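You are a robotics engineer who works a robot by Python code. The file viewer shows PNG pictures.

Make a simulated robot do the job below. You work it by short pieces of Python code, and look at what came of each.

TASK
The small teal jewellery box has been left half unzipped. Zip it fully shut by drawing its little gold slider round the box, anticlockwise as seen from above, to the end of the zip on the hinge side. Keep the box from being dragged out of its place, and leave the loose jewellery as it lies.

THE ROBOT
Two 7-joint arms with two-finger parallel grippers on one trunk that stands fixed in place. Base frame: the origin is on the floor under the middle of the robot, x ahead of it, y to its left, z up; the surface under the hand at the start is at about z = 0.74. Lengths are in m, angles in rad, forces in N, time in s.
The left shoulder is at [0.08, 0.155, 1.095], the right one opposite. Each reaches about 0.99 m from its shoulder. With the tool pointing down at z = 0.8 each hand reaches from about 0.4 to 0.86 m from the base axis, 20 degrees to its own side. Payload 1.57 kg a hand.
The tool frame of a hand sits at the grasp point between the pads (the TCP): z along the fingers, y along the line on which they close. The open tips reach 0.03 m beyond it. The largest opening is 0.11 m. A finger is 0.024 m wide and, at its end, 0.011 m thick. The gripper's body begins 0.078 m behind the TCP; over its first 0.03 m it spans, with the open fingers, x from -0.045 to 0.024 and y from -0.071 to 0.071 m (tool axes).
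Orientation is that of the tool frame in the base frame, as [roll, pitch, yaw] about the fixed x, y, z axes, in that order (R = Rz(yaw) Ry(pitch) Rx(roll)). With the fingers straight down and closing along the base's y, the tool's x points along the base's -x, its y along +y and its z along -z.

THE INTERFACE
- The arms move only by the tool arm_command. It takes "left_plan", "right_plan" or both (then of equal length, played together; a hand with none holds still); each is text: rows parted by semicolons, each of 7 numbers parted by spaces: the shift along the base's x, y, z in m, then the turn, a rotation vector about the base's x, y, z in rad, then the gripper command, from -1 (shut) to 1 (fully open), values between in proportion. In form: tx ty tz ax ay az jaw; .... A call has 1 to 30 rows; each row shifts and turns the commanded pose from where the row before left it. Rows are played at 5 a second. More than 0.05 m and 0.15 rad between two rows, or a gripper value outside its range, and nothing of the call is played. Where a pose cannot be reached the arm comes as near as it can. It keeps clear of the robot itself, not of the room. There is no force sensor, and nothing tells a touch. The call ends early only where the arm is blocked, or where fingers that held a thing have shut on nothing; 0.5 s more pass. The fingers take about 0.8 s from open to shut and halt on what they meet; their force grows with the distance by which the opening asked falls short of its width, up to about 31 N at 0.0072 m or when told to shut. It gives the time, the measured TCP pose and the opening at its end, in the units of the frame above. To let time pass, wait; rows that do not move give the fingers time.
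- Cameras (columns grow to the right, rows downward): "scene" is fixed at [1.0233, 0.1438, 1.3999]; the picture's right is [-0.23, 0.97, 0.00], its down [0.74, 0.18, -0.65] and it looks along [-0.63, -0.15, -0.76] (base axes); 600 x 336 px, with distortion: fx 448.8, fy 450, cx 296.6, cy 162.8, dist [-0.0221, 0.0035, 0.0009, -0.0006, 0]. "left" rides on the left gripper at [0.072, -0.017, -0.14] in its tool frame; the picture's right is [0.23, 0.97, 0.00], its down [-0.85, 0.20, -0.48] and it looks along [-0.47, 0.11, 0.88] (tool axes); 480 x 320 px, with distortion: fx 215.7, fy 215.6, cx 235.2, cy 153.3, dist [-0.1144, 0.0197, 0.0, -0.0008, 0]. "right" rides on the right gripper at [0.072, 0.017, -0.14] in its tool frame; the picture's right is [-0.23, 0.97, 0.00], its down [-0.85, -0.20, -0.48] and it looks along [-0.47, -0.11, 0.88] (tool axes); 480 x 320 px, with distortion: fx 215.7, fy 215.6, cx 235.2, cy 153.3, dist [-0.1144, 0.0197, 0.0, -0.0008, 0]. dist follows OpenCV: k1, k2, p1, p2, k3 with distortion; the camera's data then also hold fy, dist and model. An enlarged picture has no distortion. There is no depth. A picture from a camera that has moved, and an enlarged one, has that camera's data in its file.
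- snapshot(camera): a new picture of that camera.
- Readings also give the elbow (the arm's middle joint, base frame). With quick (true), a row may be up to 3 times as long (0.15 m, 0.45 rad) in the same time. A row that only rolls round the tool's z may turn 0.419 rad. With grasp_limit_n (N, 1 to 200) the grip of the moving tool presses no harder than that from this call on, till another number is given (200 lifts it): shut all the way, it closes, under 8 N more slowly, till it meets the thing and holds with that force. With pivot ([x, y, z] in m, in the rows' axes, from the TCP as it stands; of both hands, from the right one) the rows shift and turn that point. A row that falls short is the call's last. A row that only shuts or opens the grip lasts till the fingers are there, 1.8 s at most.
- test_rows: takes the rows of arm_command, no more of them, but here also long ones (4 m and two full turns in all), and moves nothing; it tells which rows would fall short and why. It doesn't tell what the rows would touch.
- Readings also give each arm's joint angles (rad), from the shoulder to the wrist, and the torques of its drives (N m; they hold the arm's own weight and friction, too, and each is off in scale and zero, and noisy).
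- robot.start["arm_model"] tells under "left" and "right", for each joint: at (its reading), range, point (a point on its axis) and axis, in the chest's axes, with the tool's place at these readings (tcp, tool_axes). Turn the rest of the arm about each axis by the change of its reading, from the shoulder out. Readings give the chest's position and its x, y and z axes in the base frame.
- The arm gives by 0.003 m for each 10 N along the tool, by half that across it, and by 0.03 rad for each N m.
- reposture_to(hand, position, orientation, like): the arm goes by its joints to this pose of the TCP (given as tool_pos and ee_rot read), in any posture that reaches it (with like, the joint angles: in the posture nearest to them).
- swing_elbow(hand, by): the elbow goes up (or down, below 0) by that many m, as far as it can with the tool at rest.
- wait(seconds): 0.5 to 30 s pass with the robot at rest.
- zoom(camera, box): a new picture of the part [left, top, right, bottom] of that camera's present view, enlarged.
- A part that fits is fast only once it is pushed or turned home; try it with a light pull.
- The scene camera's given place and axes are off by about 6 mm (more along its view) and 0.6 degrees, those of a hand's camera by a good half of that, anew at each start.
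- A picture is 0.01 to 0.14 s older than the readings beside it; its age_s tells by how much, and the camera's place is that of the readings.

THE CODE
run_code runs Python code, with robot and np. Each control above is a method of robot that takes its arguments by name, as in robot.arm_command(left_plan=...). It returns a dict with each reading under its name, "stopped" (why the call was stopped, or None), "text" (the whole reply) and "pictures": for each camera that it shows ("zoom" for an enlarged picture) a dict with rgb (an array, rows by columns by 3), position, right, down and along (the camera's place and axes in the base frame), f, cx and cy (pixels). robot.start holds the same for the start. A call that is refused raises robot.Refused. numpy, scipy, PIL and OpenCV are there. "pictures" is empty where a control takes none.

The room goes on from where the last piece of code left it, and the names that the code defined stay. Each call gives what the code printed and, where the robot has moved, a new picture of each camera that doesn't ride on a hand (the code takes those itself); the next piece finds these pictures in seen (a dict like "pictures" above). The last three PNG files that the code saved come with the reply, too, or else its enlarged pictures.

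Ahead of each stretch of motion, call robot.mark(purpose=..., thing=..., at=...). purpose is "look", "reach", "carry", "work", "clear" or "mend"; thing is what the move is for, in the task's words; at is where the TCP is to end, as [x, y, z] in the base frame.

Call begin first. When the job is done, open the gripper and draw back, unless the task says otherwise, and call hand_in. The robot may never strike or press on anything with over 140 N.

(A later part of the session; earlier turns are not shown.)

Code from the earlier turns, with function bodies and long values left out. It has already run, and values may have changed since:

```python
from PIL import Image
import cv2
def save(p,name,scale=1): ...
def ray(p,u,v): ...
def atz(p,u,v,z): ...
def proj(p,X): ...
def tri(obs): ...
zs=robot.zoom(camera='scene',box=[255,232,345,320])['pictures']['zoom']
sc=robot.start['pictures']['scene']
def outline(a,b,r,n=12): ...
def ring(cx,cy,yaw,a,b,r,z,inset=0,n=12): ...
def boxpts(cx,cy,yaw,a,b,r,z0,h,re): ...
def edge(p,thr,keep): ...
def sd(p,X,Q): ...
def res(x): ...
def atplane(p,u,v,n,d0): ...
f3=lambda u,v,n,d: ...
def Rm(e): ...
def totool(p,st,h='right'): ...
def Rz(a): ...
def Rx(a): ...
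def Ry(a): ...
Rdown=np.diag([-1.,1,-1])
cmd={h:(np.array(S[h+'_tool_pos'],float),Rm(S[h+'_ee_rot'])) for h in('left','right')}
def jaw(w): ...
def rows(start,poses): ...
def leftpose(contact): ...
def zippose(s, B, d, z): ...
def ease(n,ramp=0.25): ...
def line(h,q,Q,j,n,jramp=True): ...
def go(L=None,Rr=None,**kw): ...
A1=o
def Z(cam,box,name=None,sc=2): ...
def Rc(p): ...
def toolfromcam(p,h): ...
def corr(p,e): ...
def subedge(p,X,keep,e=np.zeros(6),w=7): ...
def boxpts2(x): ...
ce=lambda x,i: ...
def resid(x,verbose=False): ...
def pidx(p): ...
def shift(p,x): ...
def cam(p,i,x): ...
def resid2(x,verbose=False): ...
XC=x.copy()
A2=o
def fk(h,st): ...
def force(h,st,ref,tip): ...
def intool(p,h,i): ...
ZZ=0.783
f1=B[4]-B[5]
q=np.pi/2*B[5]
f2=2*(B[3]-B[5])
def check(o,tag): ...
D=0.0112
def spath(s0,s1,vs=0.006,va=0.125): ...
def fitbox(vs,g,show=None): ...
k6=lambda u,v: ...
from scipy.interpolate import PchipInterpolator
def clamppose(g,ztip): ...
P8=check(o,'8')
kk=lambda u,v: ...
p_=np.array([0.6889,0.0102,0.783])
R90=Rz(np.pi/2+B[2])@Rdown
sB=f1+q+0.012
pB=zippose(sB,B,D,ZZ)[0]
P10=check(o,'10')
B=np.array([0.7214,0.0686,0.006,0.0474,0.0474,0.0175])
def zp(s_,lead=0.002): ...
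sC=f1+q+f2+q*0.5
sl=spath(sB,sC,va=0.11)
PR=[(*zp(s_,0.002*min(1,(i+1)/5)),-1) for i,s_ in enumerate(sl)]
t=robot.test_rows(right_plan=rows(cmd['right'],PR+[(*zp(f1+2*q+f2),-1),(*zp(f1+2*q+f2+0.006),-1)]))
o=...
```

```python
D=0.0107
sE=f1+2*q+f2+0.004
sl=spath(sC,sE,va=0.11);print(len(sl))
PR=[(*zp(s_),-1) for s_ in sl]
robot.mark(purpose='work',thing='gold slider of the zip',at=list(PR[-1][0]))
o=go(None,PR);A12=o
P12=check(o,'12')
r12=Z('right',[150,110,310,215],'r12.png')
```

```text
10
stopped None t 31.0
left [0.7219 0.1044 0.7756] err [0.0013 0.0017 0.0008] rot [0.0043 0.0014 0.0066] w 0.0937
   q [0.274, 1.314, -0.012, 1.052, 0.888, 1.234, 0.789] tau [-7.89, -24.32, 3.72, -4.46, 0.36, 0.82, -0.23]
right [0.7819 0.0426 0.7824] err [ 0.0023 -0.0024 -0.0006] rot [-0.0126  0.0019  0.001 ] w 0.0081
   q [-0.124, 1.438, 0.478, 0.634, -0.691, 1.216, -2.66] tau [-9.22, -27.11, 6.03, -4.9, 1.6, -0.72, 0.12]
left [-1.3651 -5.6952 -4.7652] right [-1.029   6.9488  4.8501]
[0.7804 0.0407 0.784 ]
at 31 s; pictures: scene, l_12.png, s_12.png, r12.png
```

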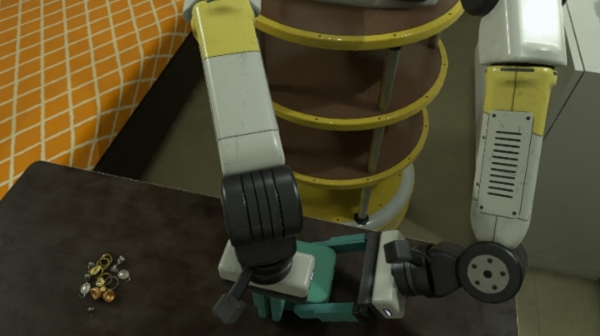

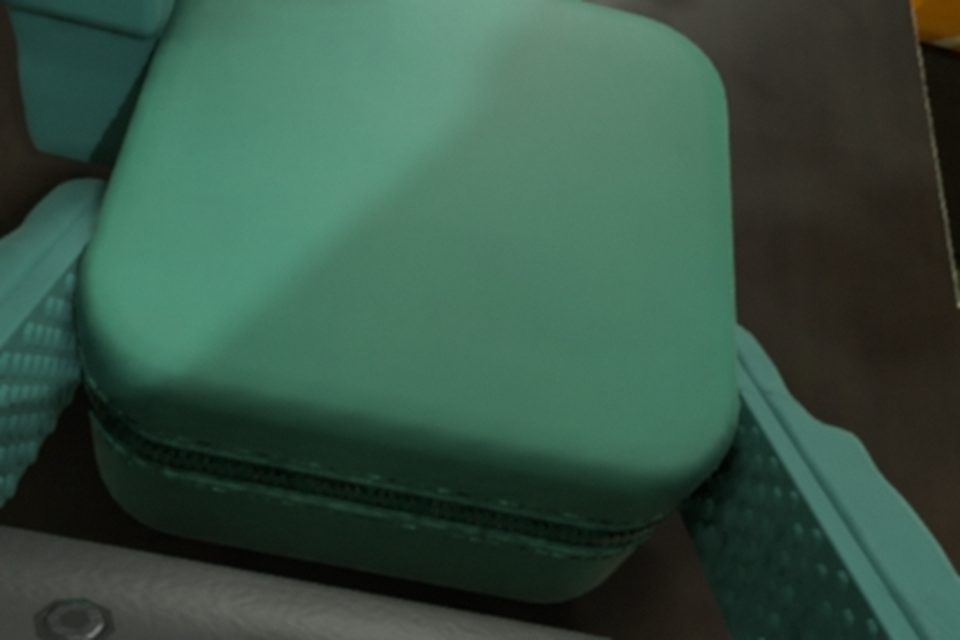

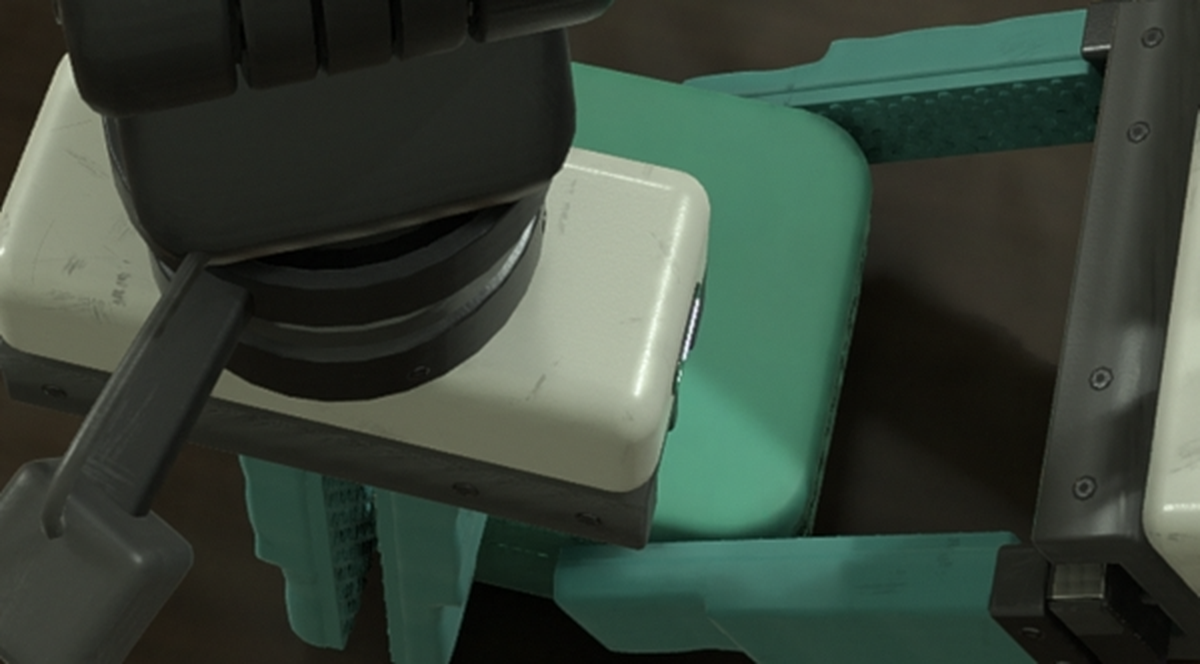

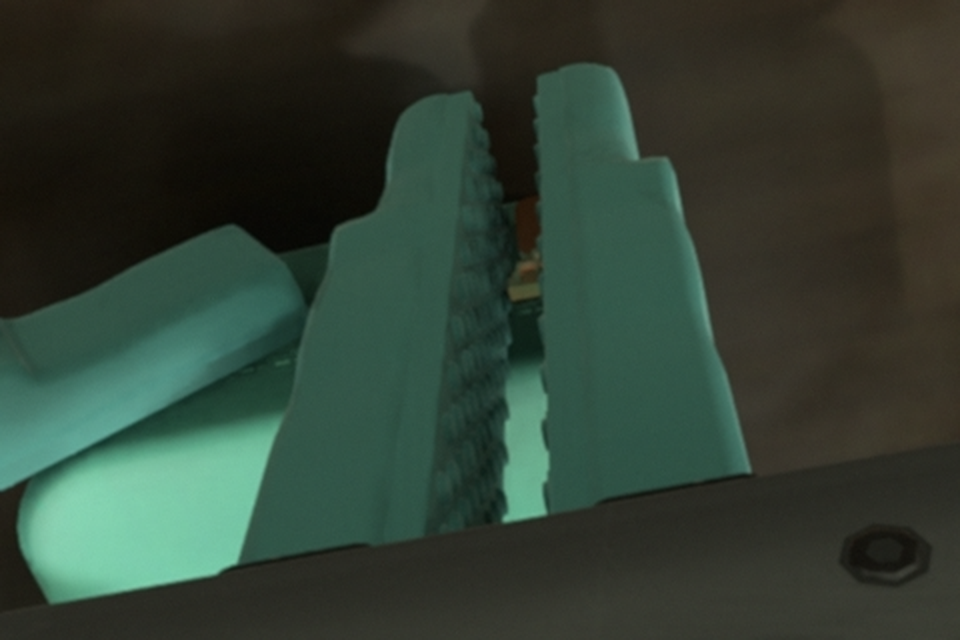

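```python
e1=Z('right',[180,140,260,190])
p_=cmd['right'][0]+[0,0.0025,0]
robot.mark(purpose='work',thing='gold slider (press it home at the end of the zip)',at=list(p_))
o=go(None,line('right',p_,cmd['right'][1],-1,2));A13=o
print('left',force('left',o,A1,[-0.012,0,0.03]),'right',force('right',o,A2,[-0.012,0,0.015]))
e2=Z('right',[180,140,260,190]);r13=Z('right',[150,110,310,215])
for p,n in((e1,'e1.png'),(e2,'e2.png')):
    im=cv2.resize(p['rgb'],None,fx=2,fy=2,interpolation=cv2.INTER_CUBIC);Image.fromarray(np.clip(im*1.8,0,255).astype(np.uint8)).save(n)
g=lambda p:p['rgb'][100:300,0:135,1].astype(np.float32)
sh=cv2.phaseCorrelate(g(r12),g(r13),cv2.createHanningWindow((135,200),cv2.CV_32F));print(sh,np.array(sh[0])/r12['f']*0.175*1000,'mm')
```

```text
stopped None t 31.8
left [0.7202 0.106  0.7757] err [-0.0004  0.0033  0.0009] rot [0.0033 0.0003 0.0123] w 0.0937
   q [0.276, 1.312, -0.012, 1.052, 0.888, 1.234, 0.789] tau [-8.61, -24.28, 4.99, -2.75, 0.69, 0.73, -0.28]
right [0.7804 0.043  0.7842] err [ 0.0008 -0.0045  0.0012] rot [-0.0126  0.0019  0.003 ] w 0.0081
   q [-0.127, 1.442, 0.478, 0.628, -0.691, 1.218, -2.658] tau [-11.05, -25.94, 7.15, -5.58, 2.05, -1.03, 0.1]
left [-0.2997 -7.853  -5.4623] right [-0.8202  9.2043  4.0295]
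((0.4926594395159185, 0.21075792612980138), 0.8912636963173195) [0.1367 0.0585] mm
at 32 s; pictures: scene, e1.png, e2.png
```

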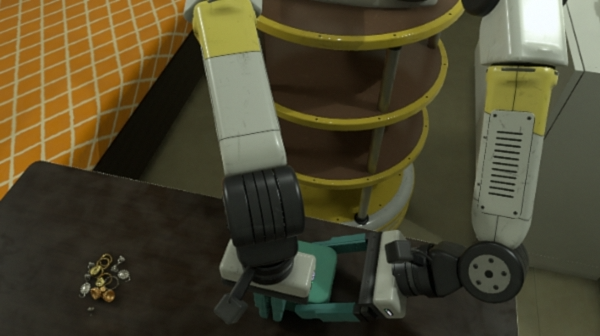

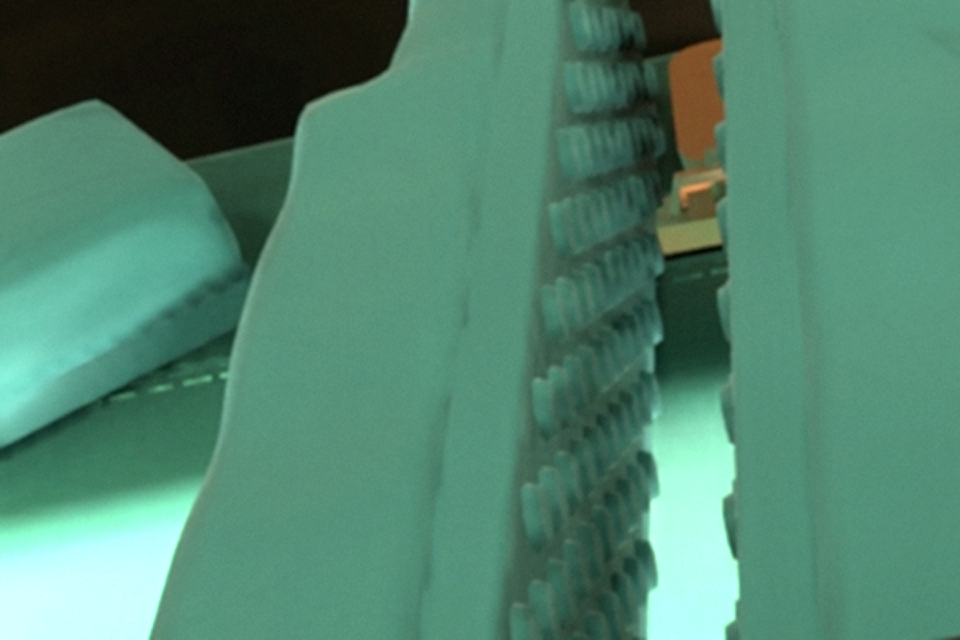

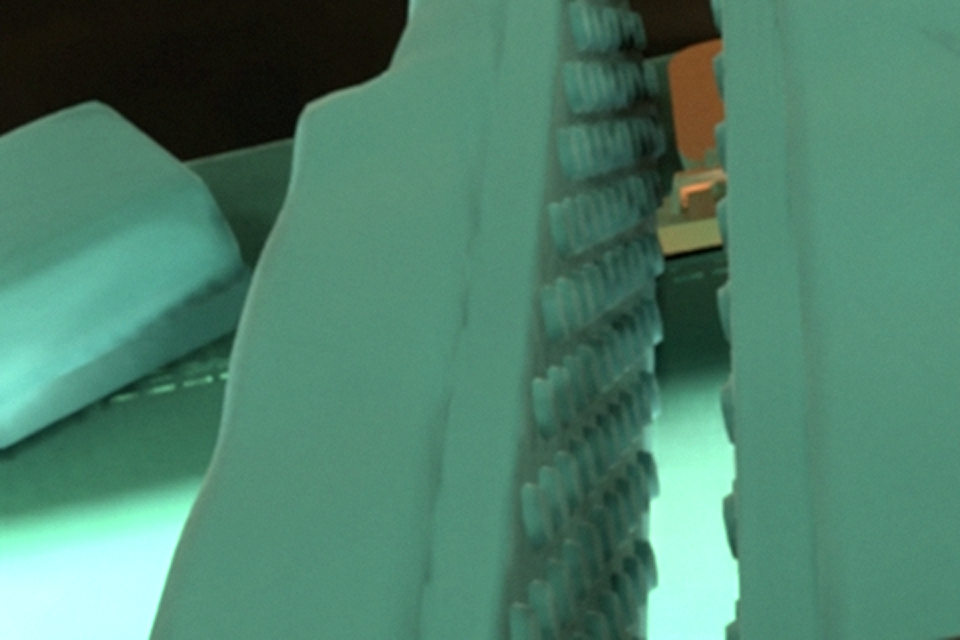

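```python
c0=corr(P8[2],ce(XC,0));xw=0.7206+0.0474
ze=atplane(c0,412/2,503/2,[1,0,0],xw);ft=atplane(c0,551/2,540/2,[1,0,0],xw);print(ze,ft,'zip end to left tip',ft[1]-ze[1])
t=intool(e2,'right',1)
a_=atplane(t,250/2,272/2,[1,0,0],-0.0125);b_=atplane(t,663/2,256/2,[1,0,0],-0.0135);print(a_,b_,'slider front to left tip',b_[1]-a_[1])
```

```text
[0.768  0.0431 0.7704] [0.768  0.0709 0.7689] zip end to left tip 0.027873690427312345
[-0.0125 -0.0351  0.021 ] [-0.0135 -0.0048  0.0131] slider front to left tip 0.030348110639823955
at 32 s; pictures: none, as the robot has not moved
```

```python
e3=Z('right',[145,135,215,205]);im=cv2.resize(e3['rgb'],None,fx=2,fy=2,interpolation=cv2.INTER_CUBIC);Image.fromarray(np.clip(im*1.5,0,255).astype(np.uint8)).save('e3.png')
e4=Z('right',[228,148,252,166]);im=cv2.resize(e4['rgb'],None,fx=2,fy=2,interpolation=cv2.INTER_CUBIC);Image.fromarray(np.clip(im*2.5,0,255).astype(np.uint8)).save('e4.png')
e5=Z('scene',[258,290,304,324]);im=cv2.resize(e5['rgb'],None,fx=2,fy=2,interpolation=cv2.INTER_CUBIC);Image.fromarray(np.clip(im*2.5,0,255).astype(np.uint8)).save('e5.png')
g,e=fitbox([(r13,1,lambda u,v:(u<60 and 490<v<595) or (285<u<325 and v<300))],[0.721,0.071,0.01]);print(g,e)
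tt,Rt=toolfromcam(r13,'right');print('slider centre in box',Rz(-g[2])@(tt+Rt@[-0.012,0,0.015]-np.r_[g[:2],0]))
```

```text
[0.7196 0.072  0.0137] 0.12436703006579819
slider centre in box [ 0.0471 -0.0308  0.7688]
at 32 s; pictures: e3.png, e4.png, e5.png
```

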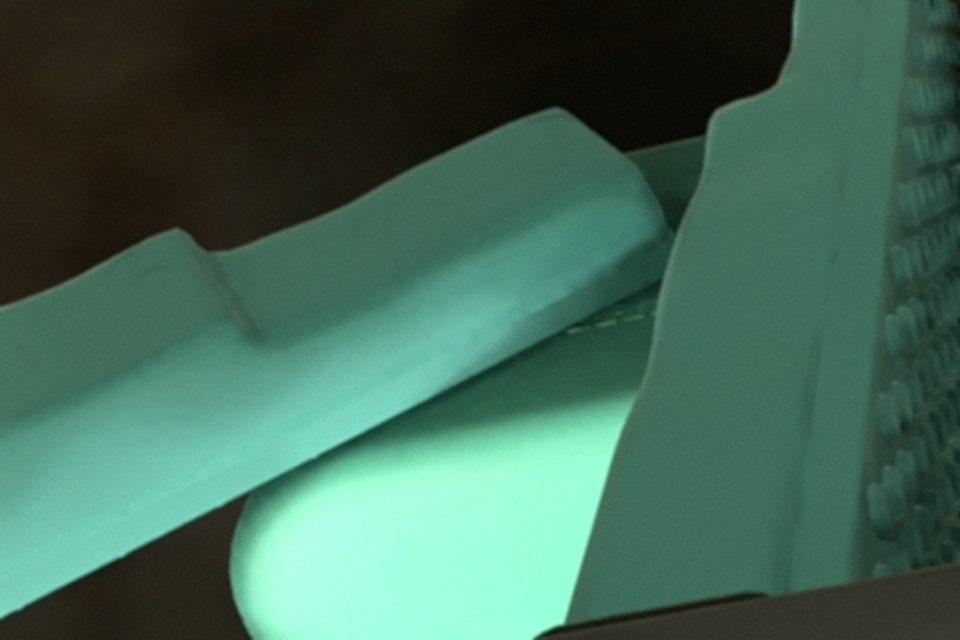

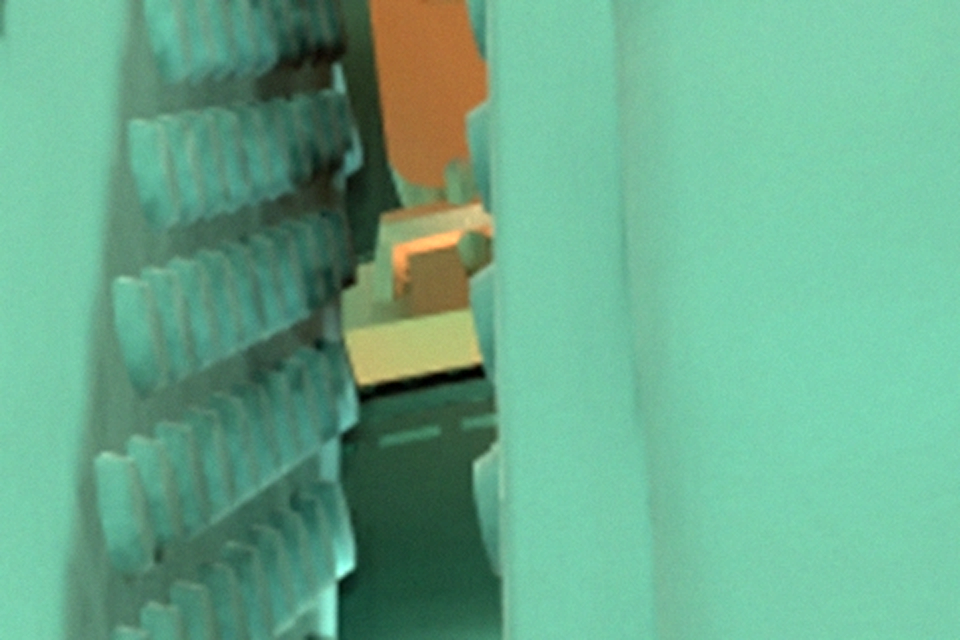

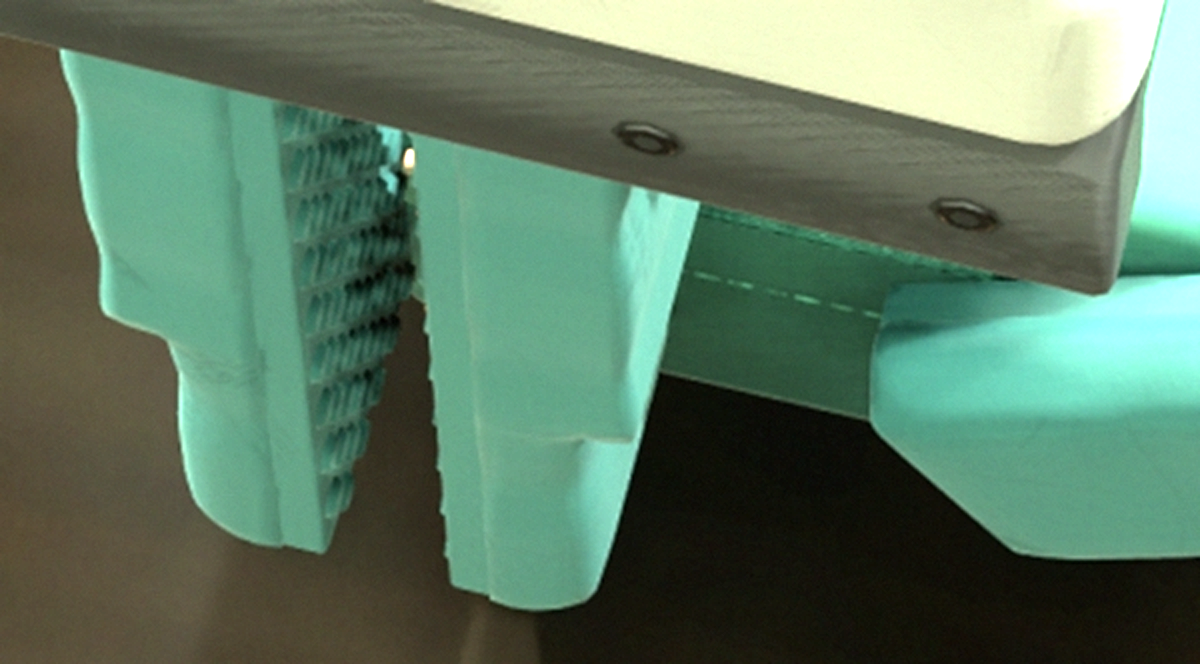

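```python
p0,R0=cmd['right']
robot.mark(purpose='clear',thing='gold slider',at=list(p0+[0.001,-0.007,0]))
o=go(None,[(p0+[0,-0.003,0],R0,jaw(0.024)),(p0+[0.0005,-0.006,0],R0,jaw(0.024)),(p0+[0.001,-0.007,0],R0,jaw(0.024))]);A14=o
print('left',force('left',o,A1,[-0.012,0,0.03]))
e6=Z('right',[205,135,280,185]);im=cv2.resize(e6['rgb'],None,fx=2,fy=2,interpolation=cv2.INTER_CUBIC);Image.fromarray(np.clip(im*2.0,0,255).astype(np.uint8)).save('e6.png')
```

```text
stopped None t 33.5
left [0.7215 0.1026 0.7767] err [ 0.0009 -0.0001  0.0019] rot [ 0.0033  0.0019 -0.0052] w 0.0937
   q [0.271, 1.318, -0.012, 1.044, 0.881, 1.243, 0.791] tau [-3.86, -24.46, 1.79, -4.81, 0.36, 0.24, 0.0]
right [0.7809 0.0414 0.7838] err [0.0003 0.0009 0.0008] rot [-0.0046  0.003   0.003 ] w 0.0243
   q [-0.119, 1.436, 0.48, 0.637, -0.686, 1.215, -2.663] tau [-3.85, -27.53, 2.47, -5.83, 0.04, -0.19, -0.02]
left [-0.2678 -1.69   -4.3382]
at 34 s; pictures: scene, e6.png
```

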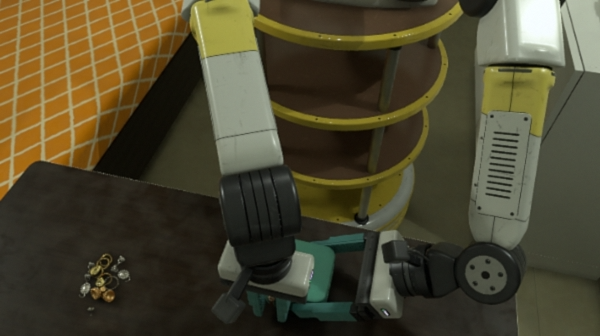

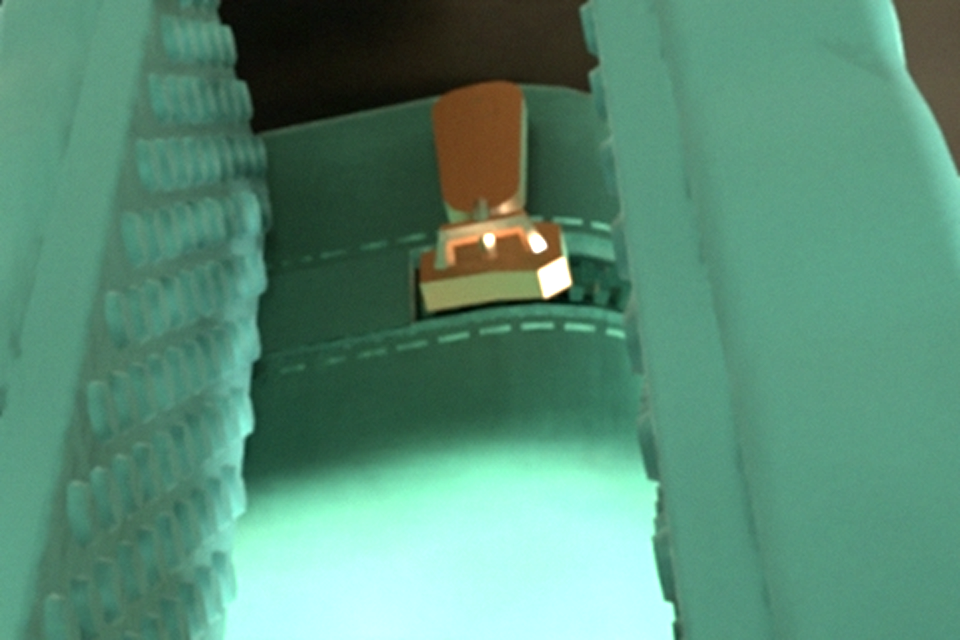

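```python
r0,Rr0=cmd['right'];l0,Rl0=cmd['left']
cr=PchipInterpolator([0,1,4,8,11,12],np.array([r0,r0+[0.002,0,0.006],r0+[0.002,-0.001,0.062],[0.725,-0.06,0.91],[0.692,-0.098,0.929],[0.69,-0.10,0.93]]))
l1_=l0+[0,0,0.0015]
cl=PchipInterpolator([0,1,4,8,11,12],np.array([l0,l1_,l1_,l1_+[0,0.055,0.055],l1_+[-0.009,0.097,0.107],l1_+[-0.01,0.10,0.11]]))
PR=[(cr(i),Rr0,jaw(0.024) if i<6 else 1.0) for i in range(1,13)]
PL=[(cl(i),Rl0,1.0) for i in range(1,13)]
t=robot.test_rows(left_plan=rows(cmd['left'],PL),right_plan=rows(cmd['right'],PR));print(t['text'])
if 'every row is in reach' in t['text']:
    robot.mark(purpose='clear',thing='jewellery box and its slider',at=[0.69,-0.10,0.93])
    o=go(PL,PR)
    sf=Z('scene',[255,232,345,320],'sf.png')
    print(fitbox([(sf,0,lambda u,v:True)],[0.72,0.069,0]),fitbox([(zs,0,lambda u,v:True)],[0.72,0.069,0]))
    e5=Z('scene',[260,284,296,312]);im=cv2.resize(e5['rgb'],None,fx=2,fy=2,interpolation=cv2.INTER_CUBIC);Image.fromarray(np.clip(im*1.8,0,255).astype(np.uint8)).save('e5.png')
    now=robot.snapshot(camera='scene')['pictures']['scene']['rgb']
    Image.fromarray(cv2.resize(np.hstack([sc['rgb'][240:325,65:145],now[240:325,65:145]]),None,fx=6,fy=6,interpolation=cv2.INTER_CUBIC)).save('j.png')
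```

```text
every row is in reach
stopped None t 37.0
left [0.7102 0.2018 0.8856] err [-0.0004 -0.0009 -0.0007] rot [ 0.0033  0.0019 -0.0012] w 0.1097
   q [0.374, 1.131, -0.047, 1.051, 0.815, 1.443, 0.85] tau [-3.8, -28.06, 1.82, -6.35, 0.92, 0.66, 0.01]
right [ 0.6893 -0.0976  0.9306] err [-0.0007  0.0024  0.0006] rot [-0.0026 -0.004   0.004 ] w 0.1096
   q [0.216, 0.859, 0.548, 1.421, -0.66, 1.066, -2.621] tau [-4.0, -21.65, 5.19, -6.52, 0.17, -0.15, -0.05]
(array([ 0.7203,  0.0682, -0.0006]), np.float64(0.006860368135960471)) (array([0.7199, 0.0692, 0.0004]), np.float64(0.006317045959676193))
at 37 s; pictures: scene, sf.png, e5.png, j.png
```

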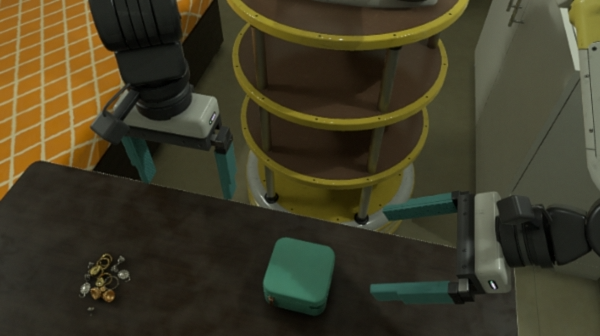

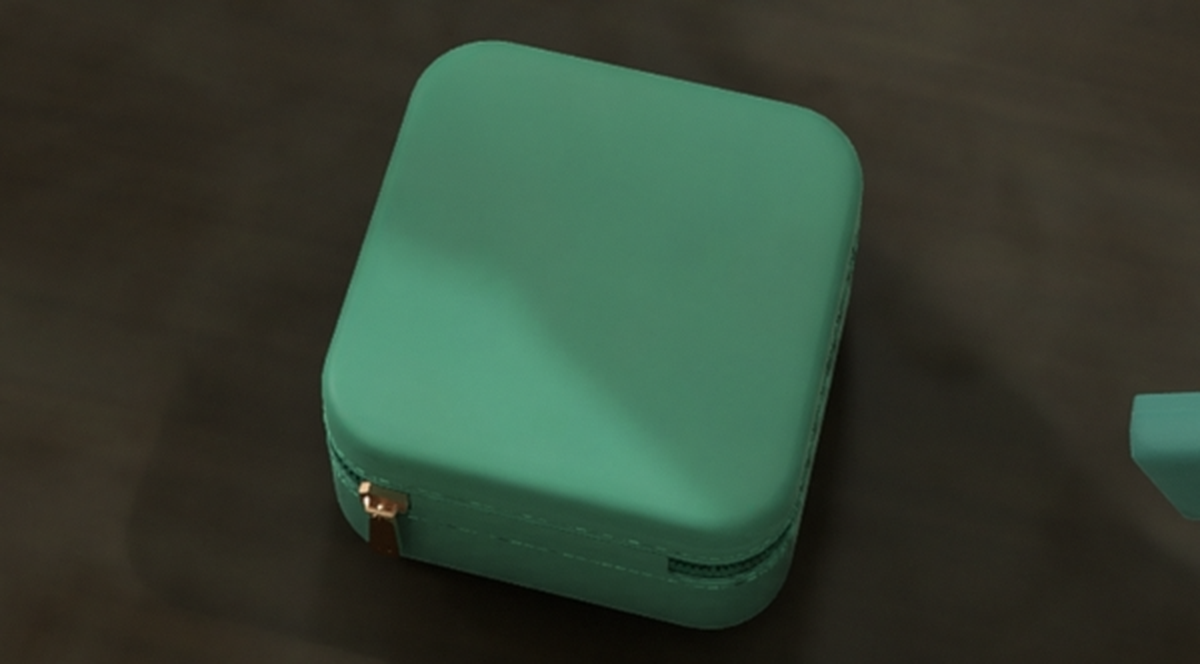

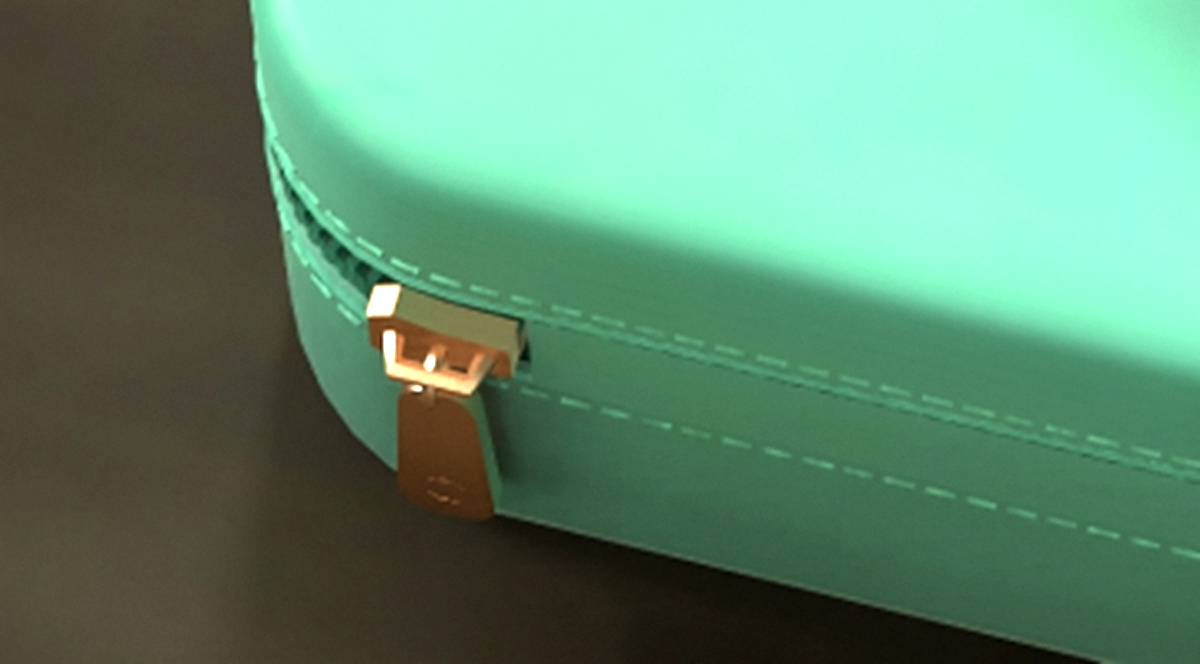

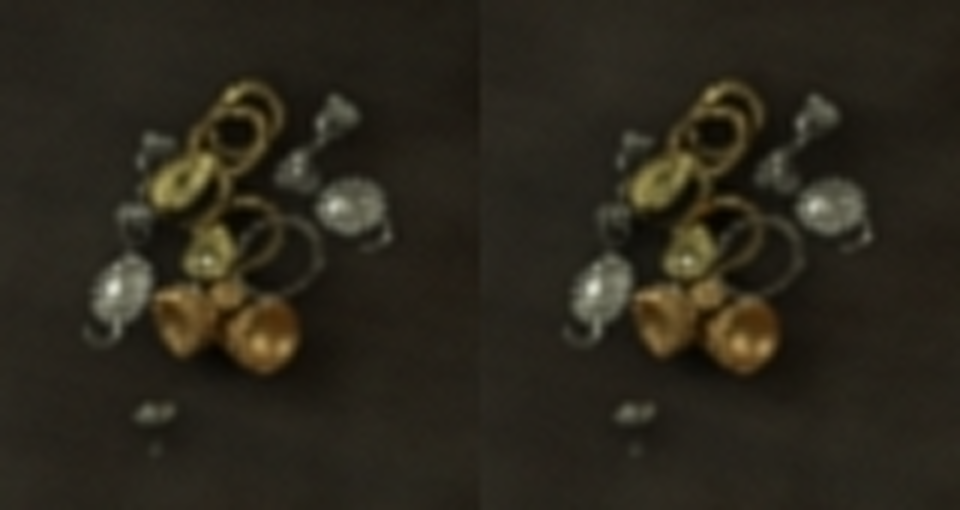

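Request:
hand_in()

```text
Handed in.
```

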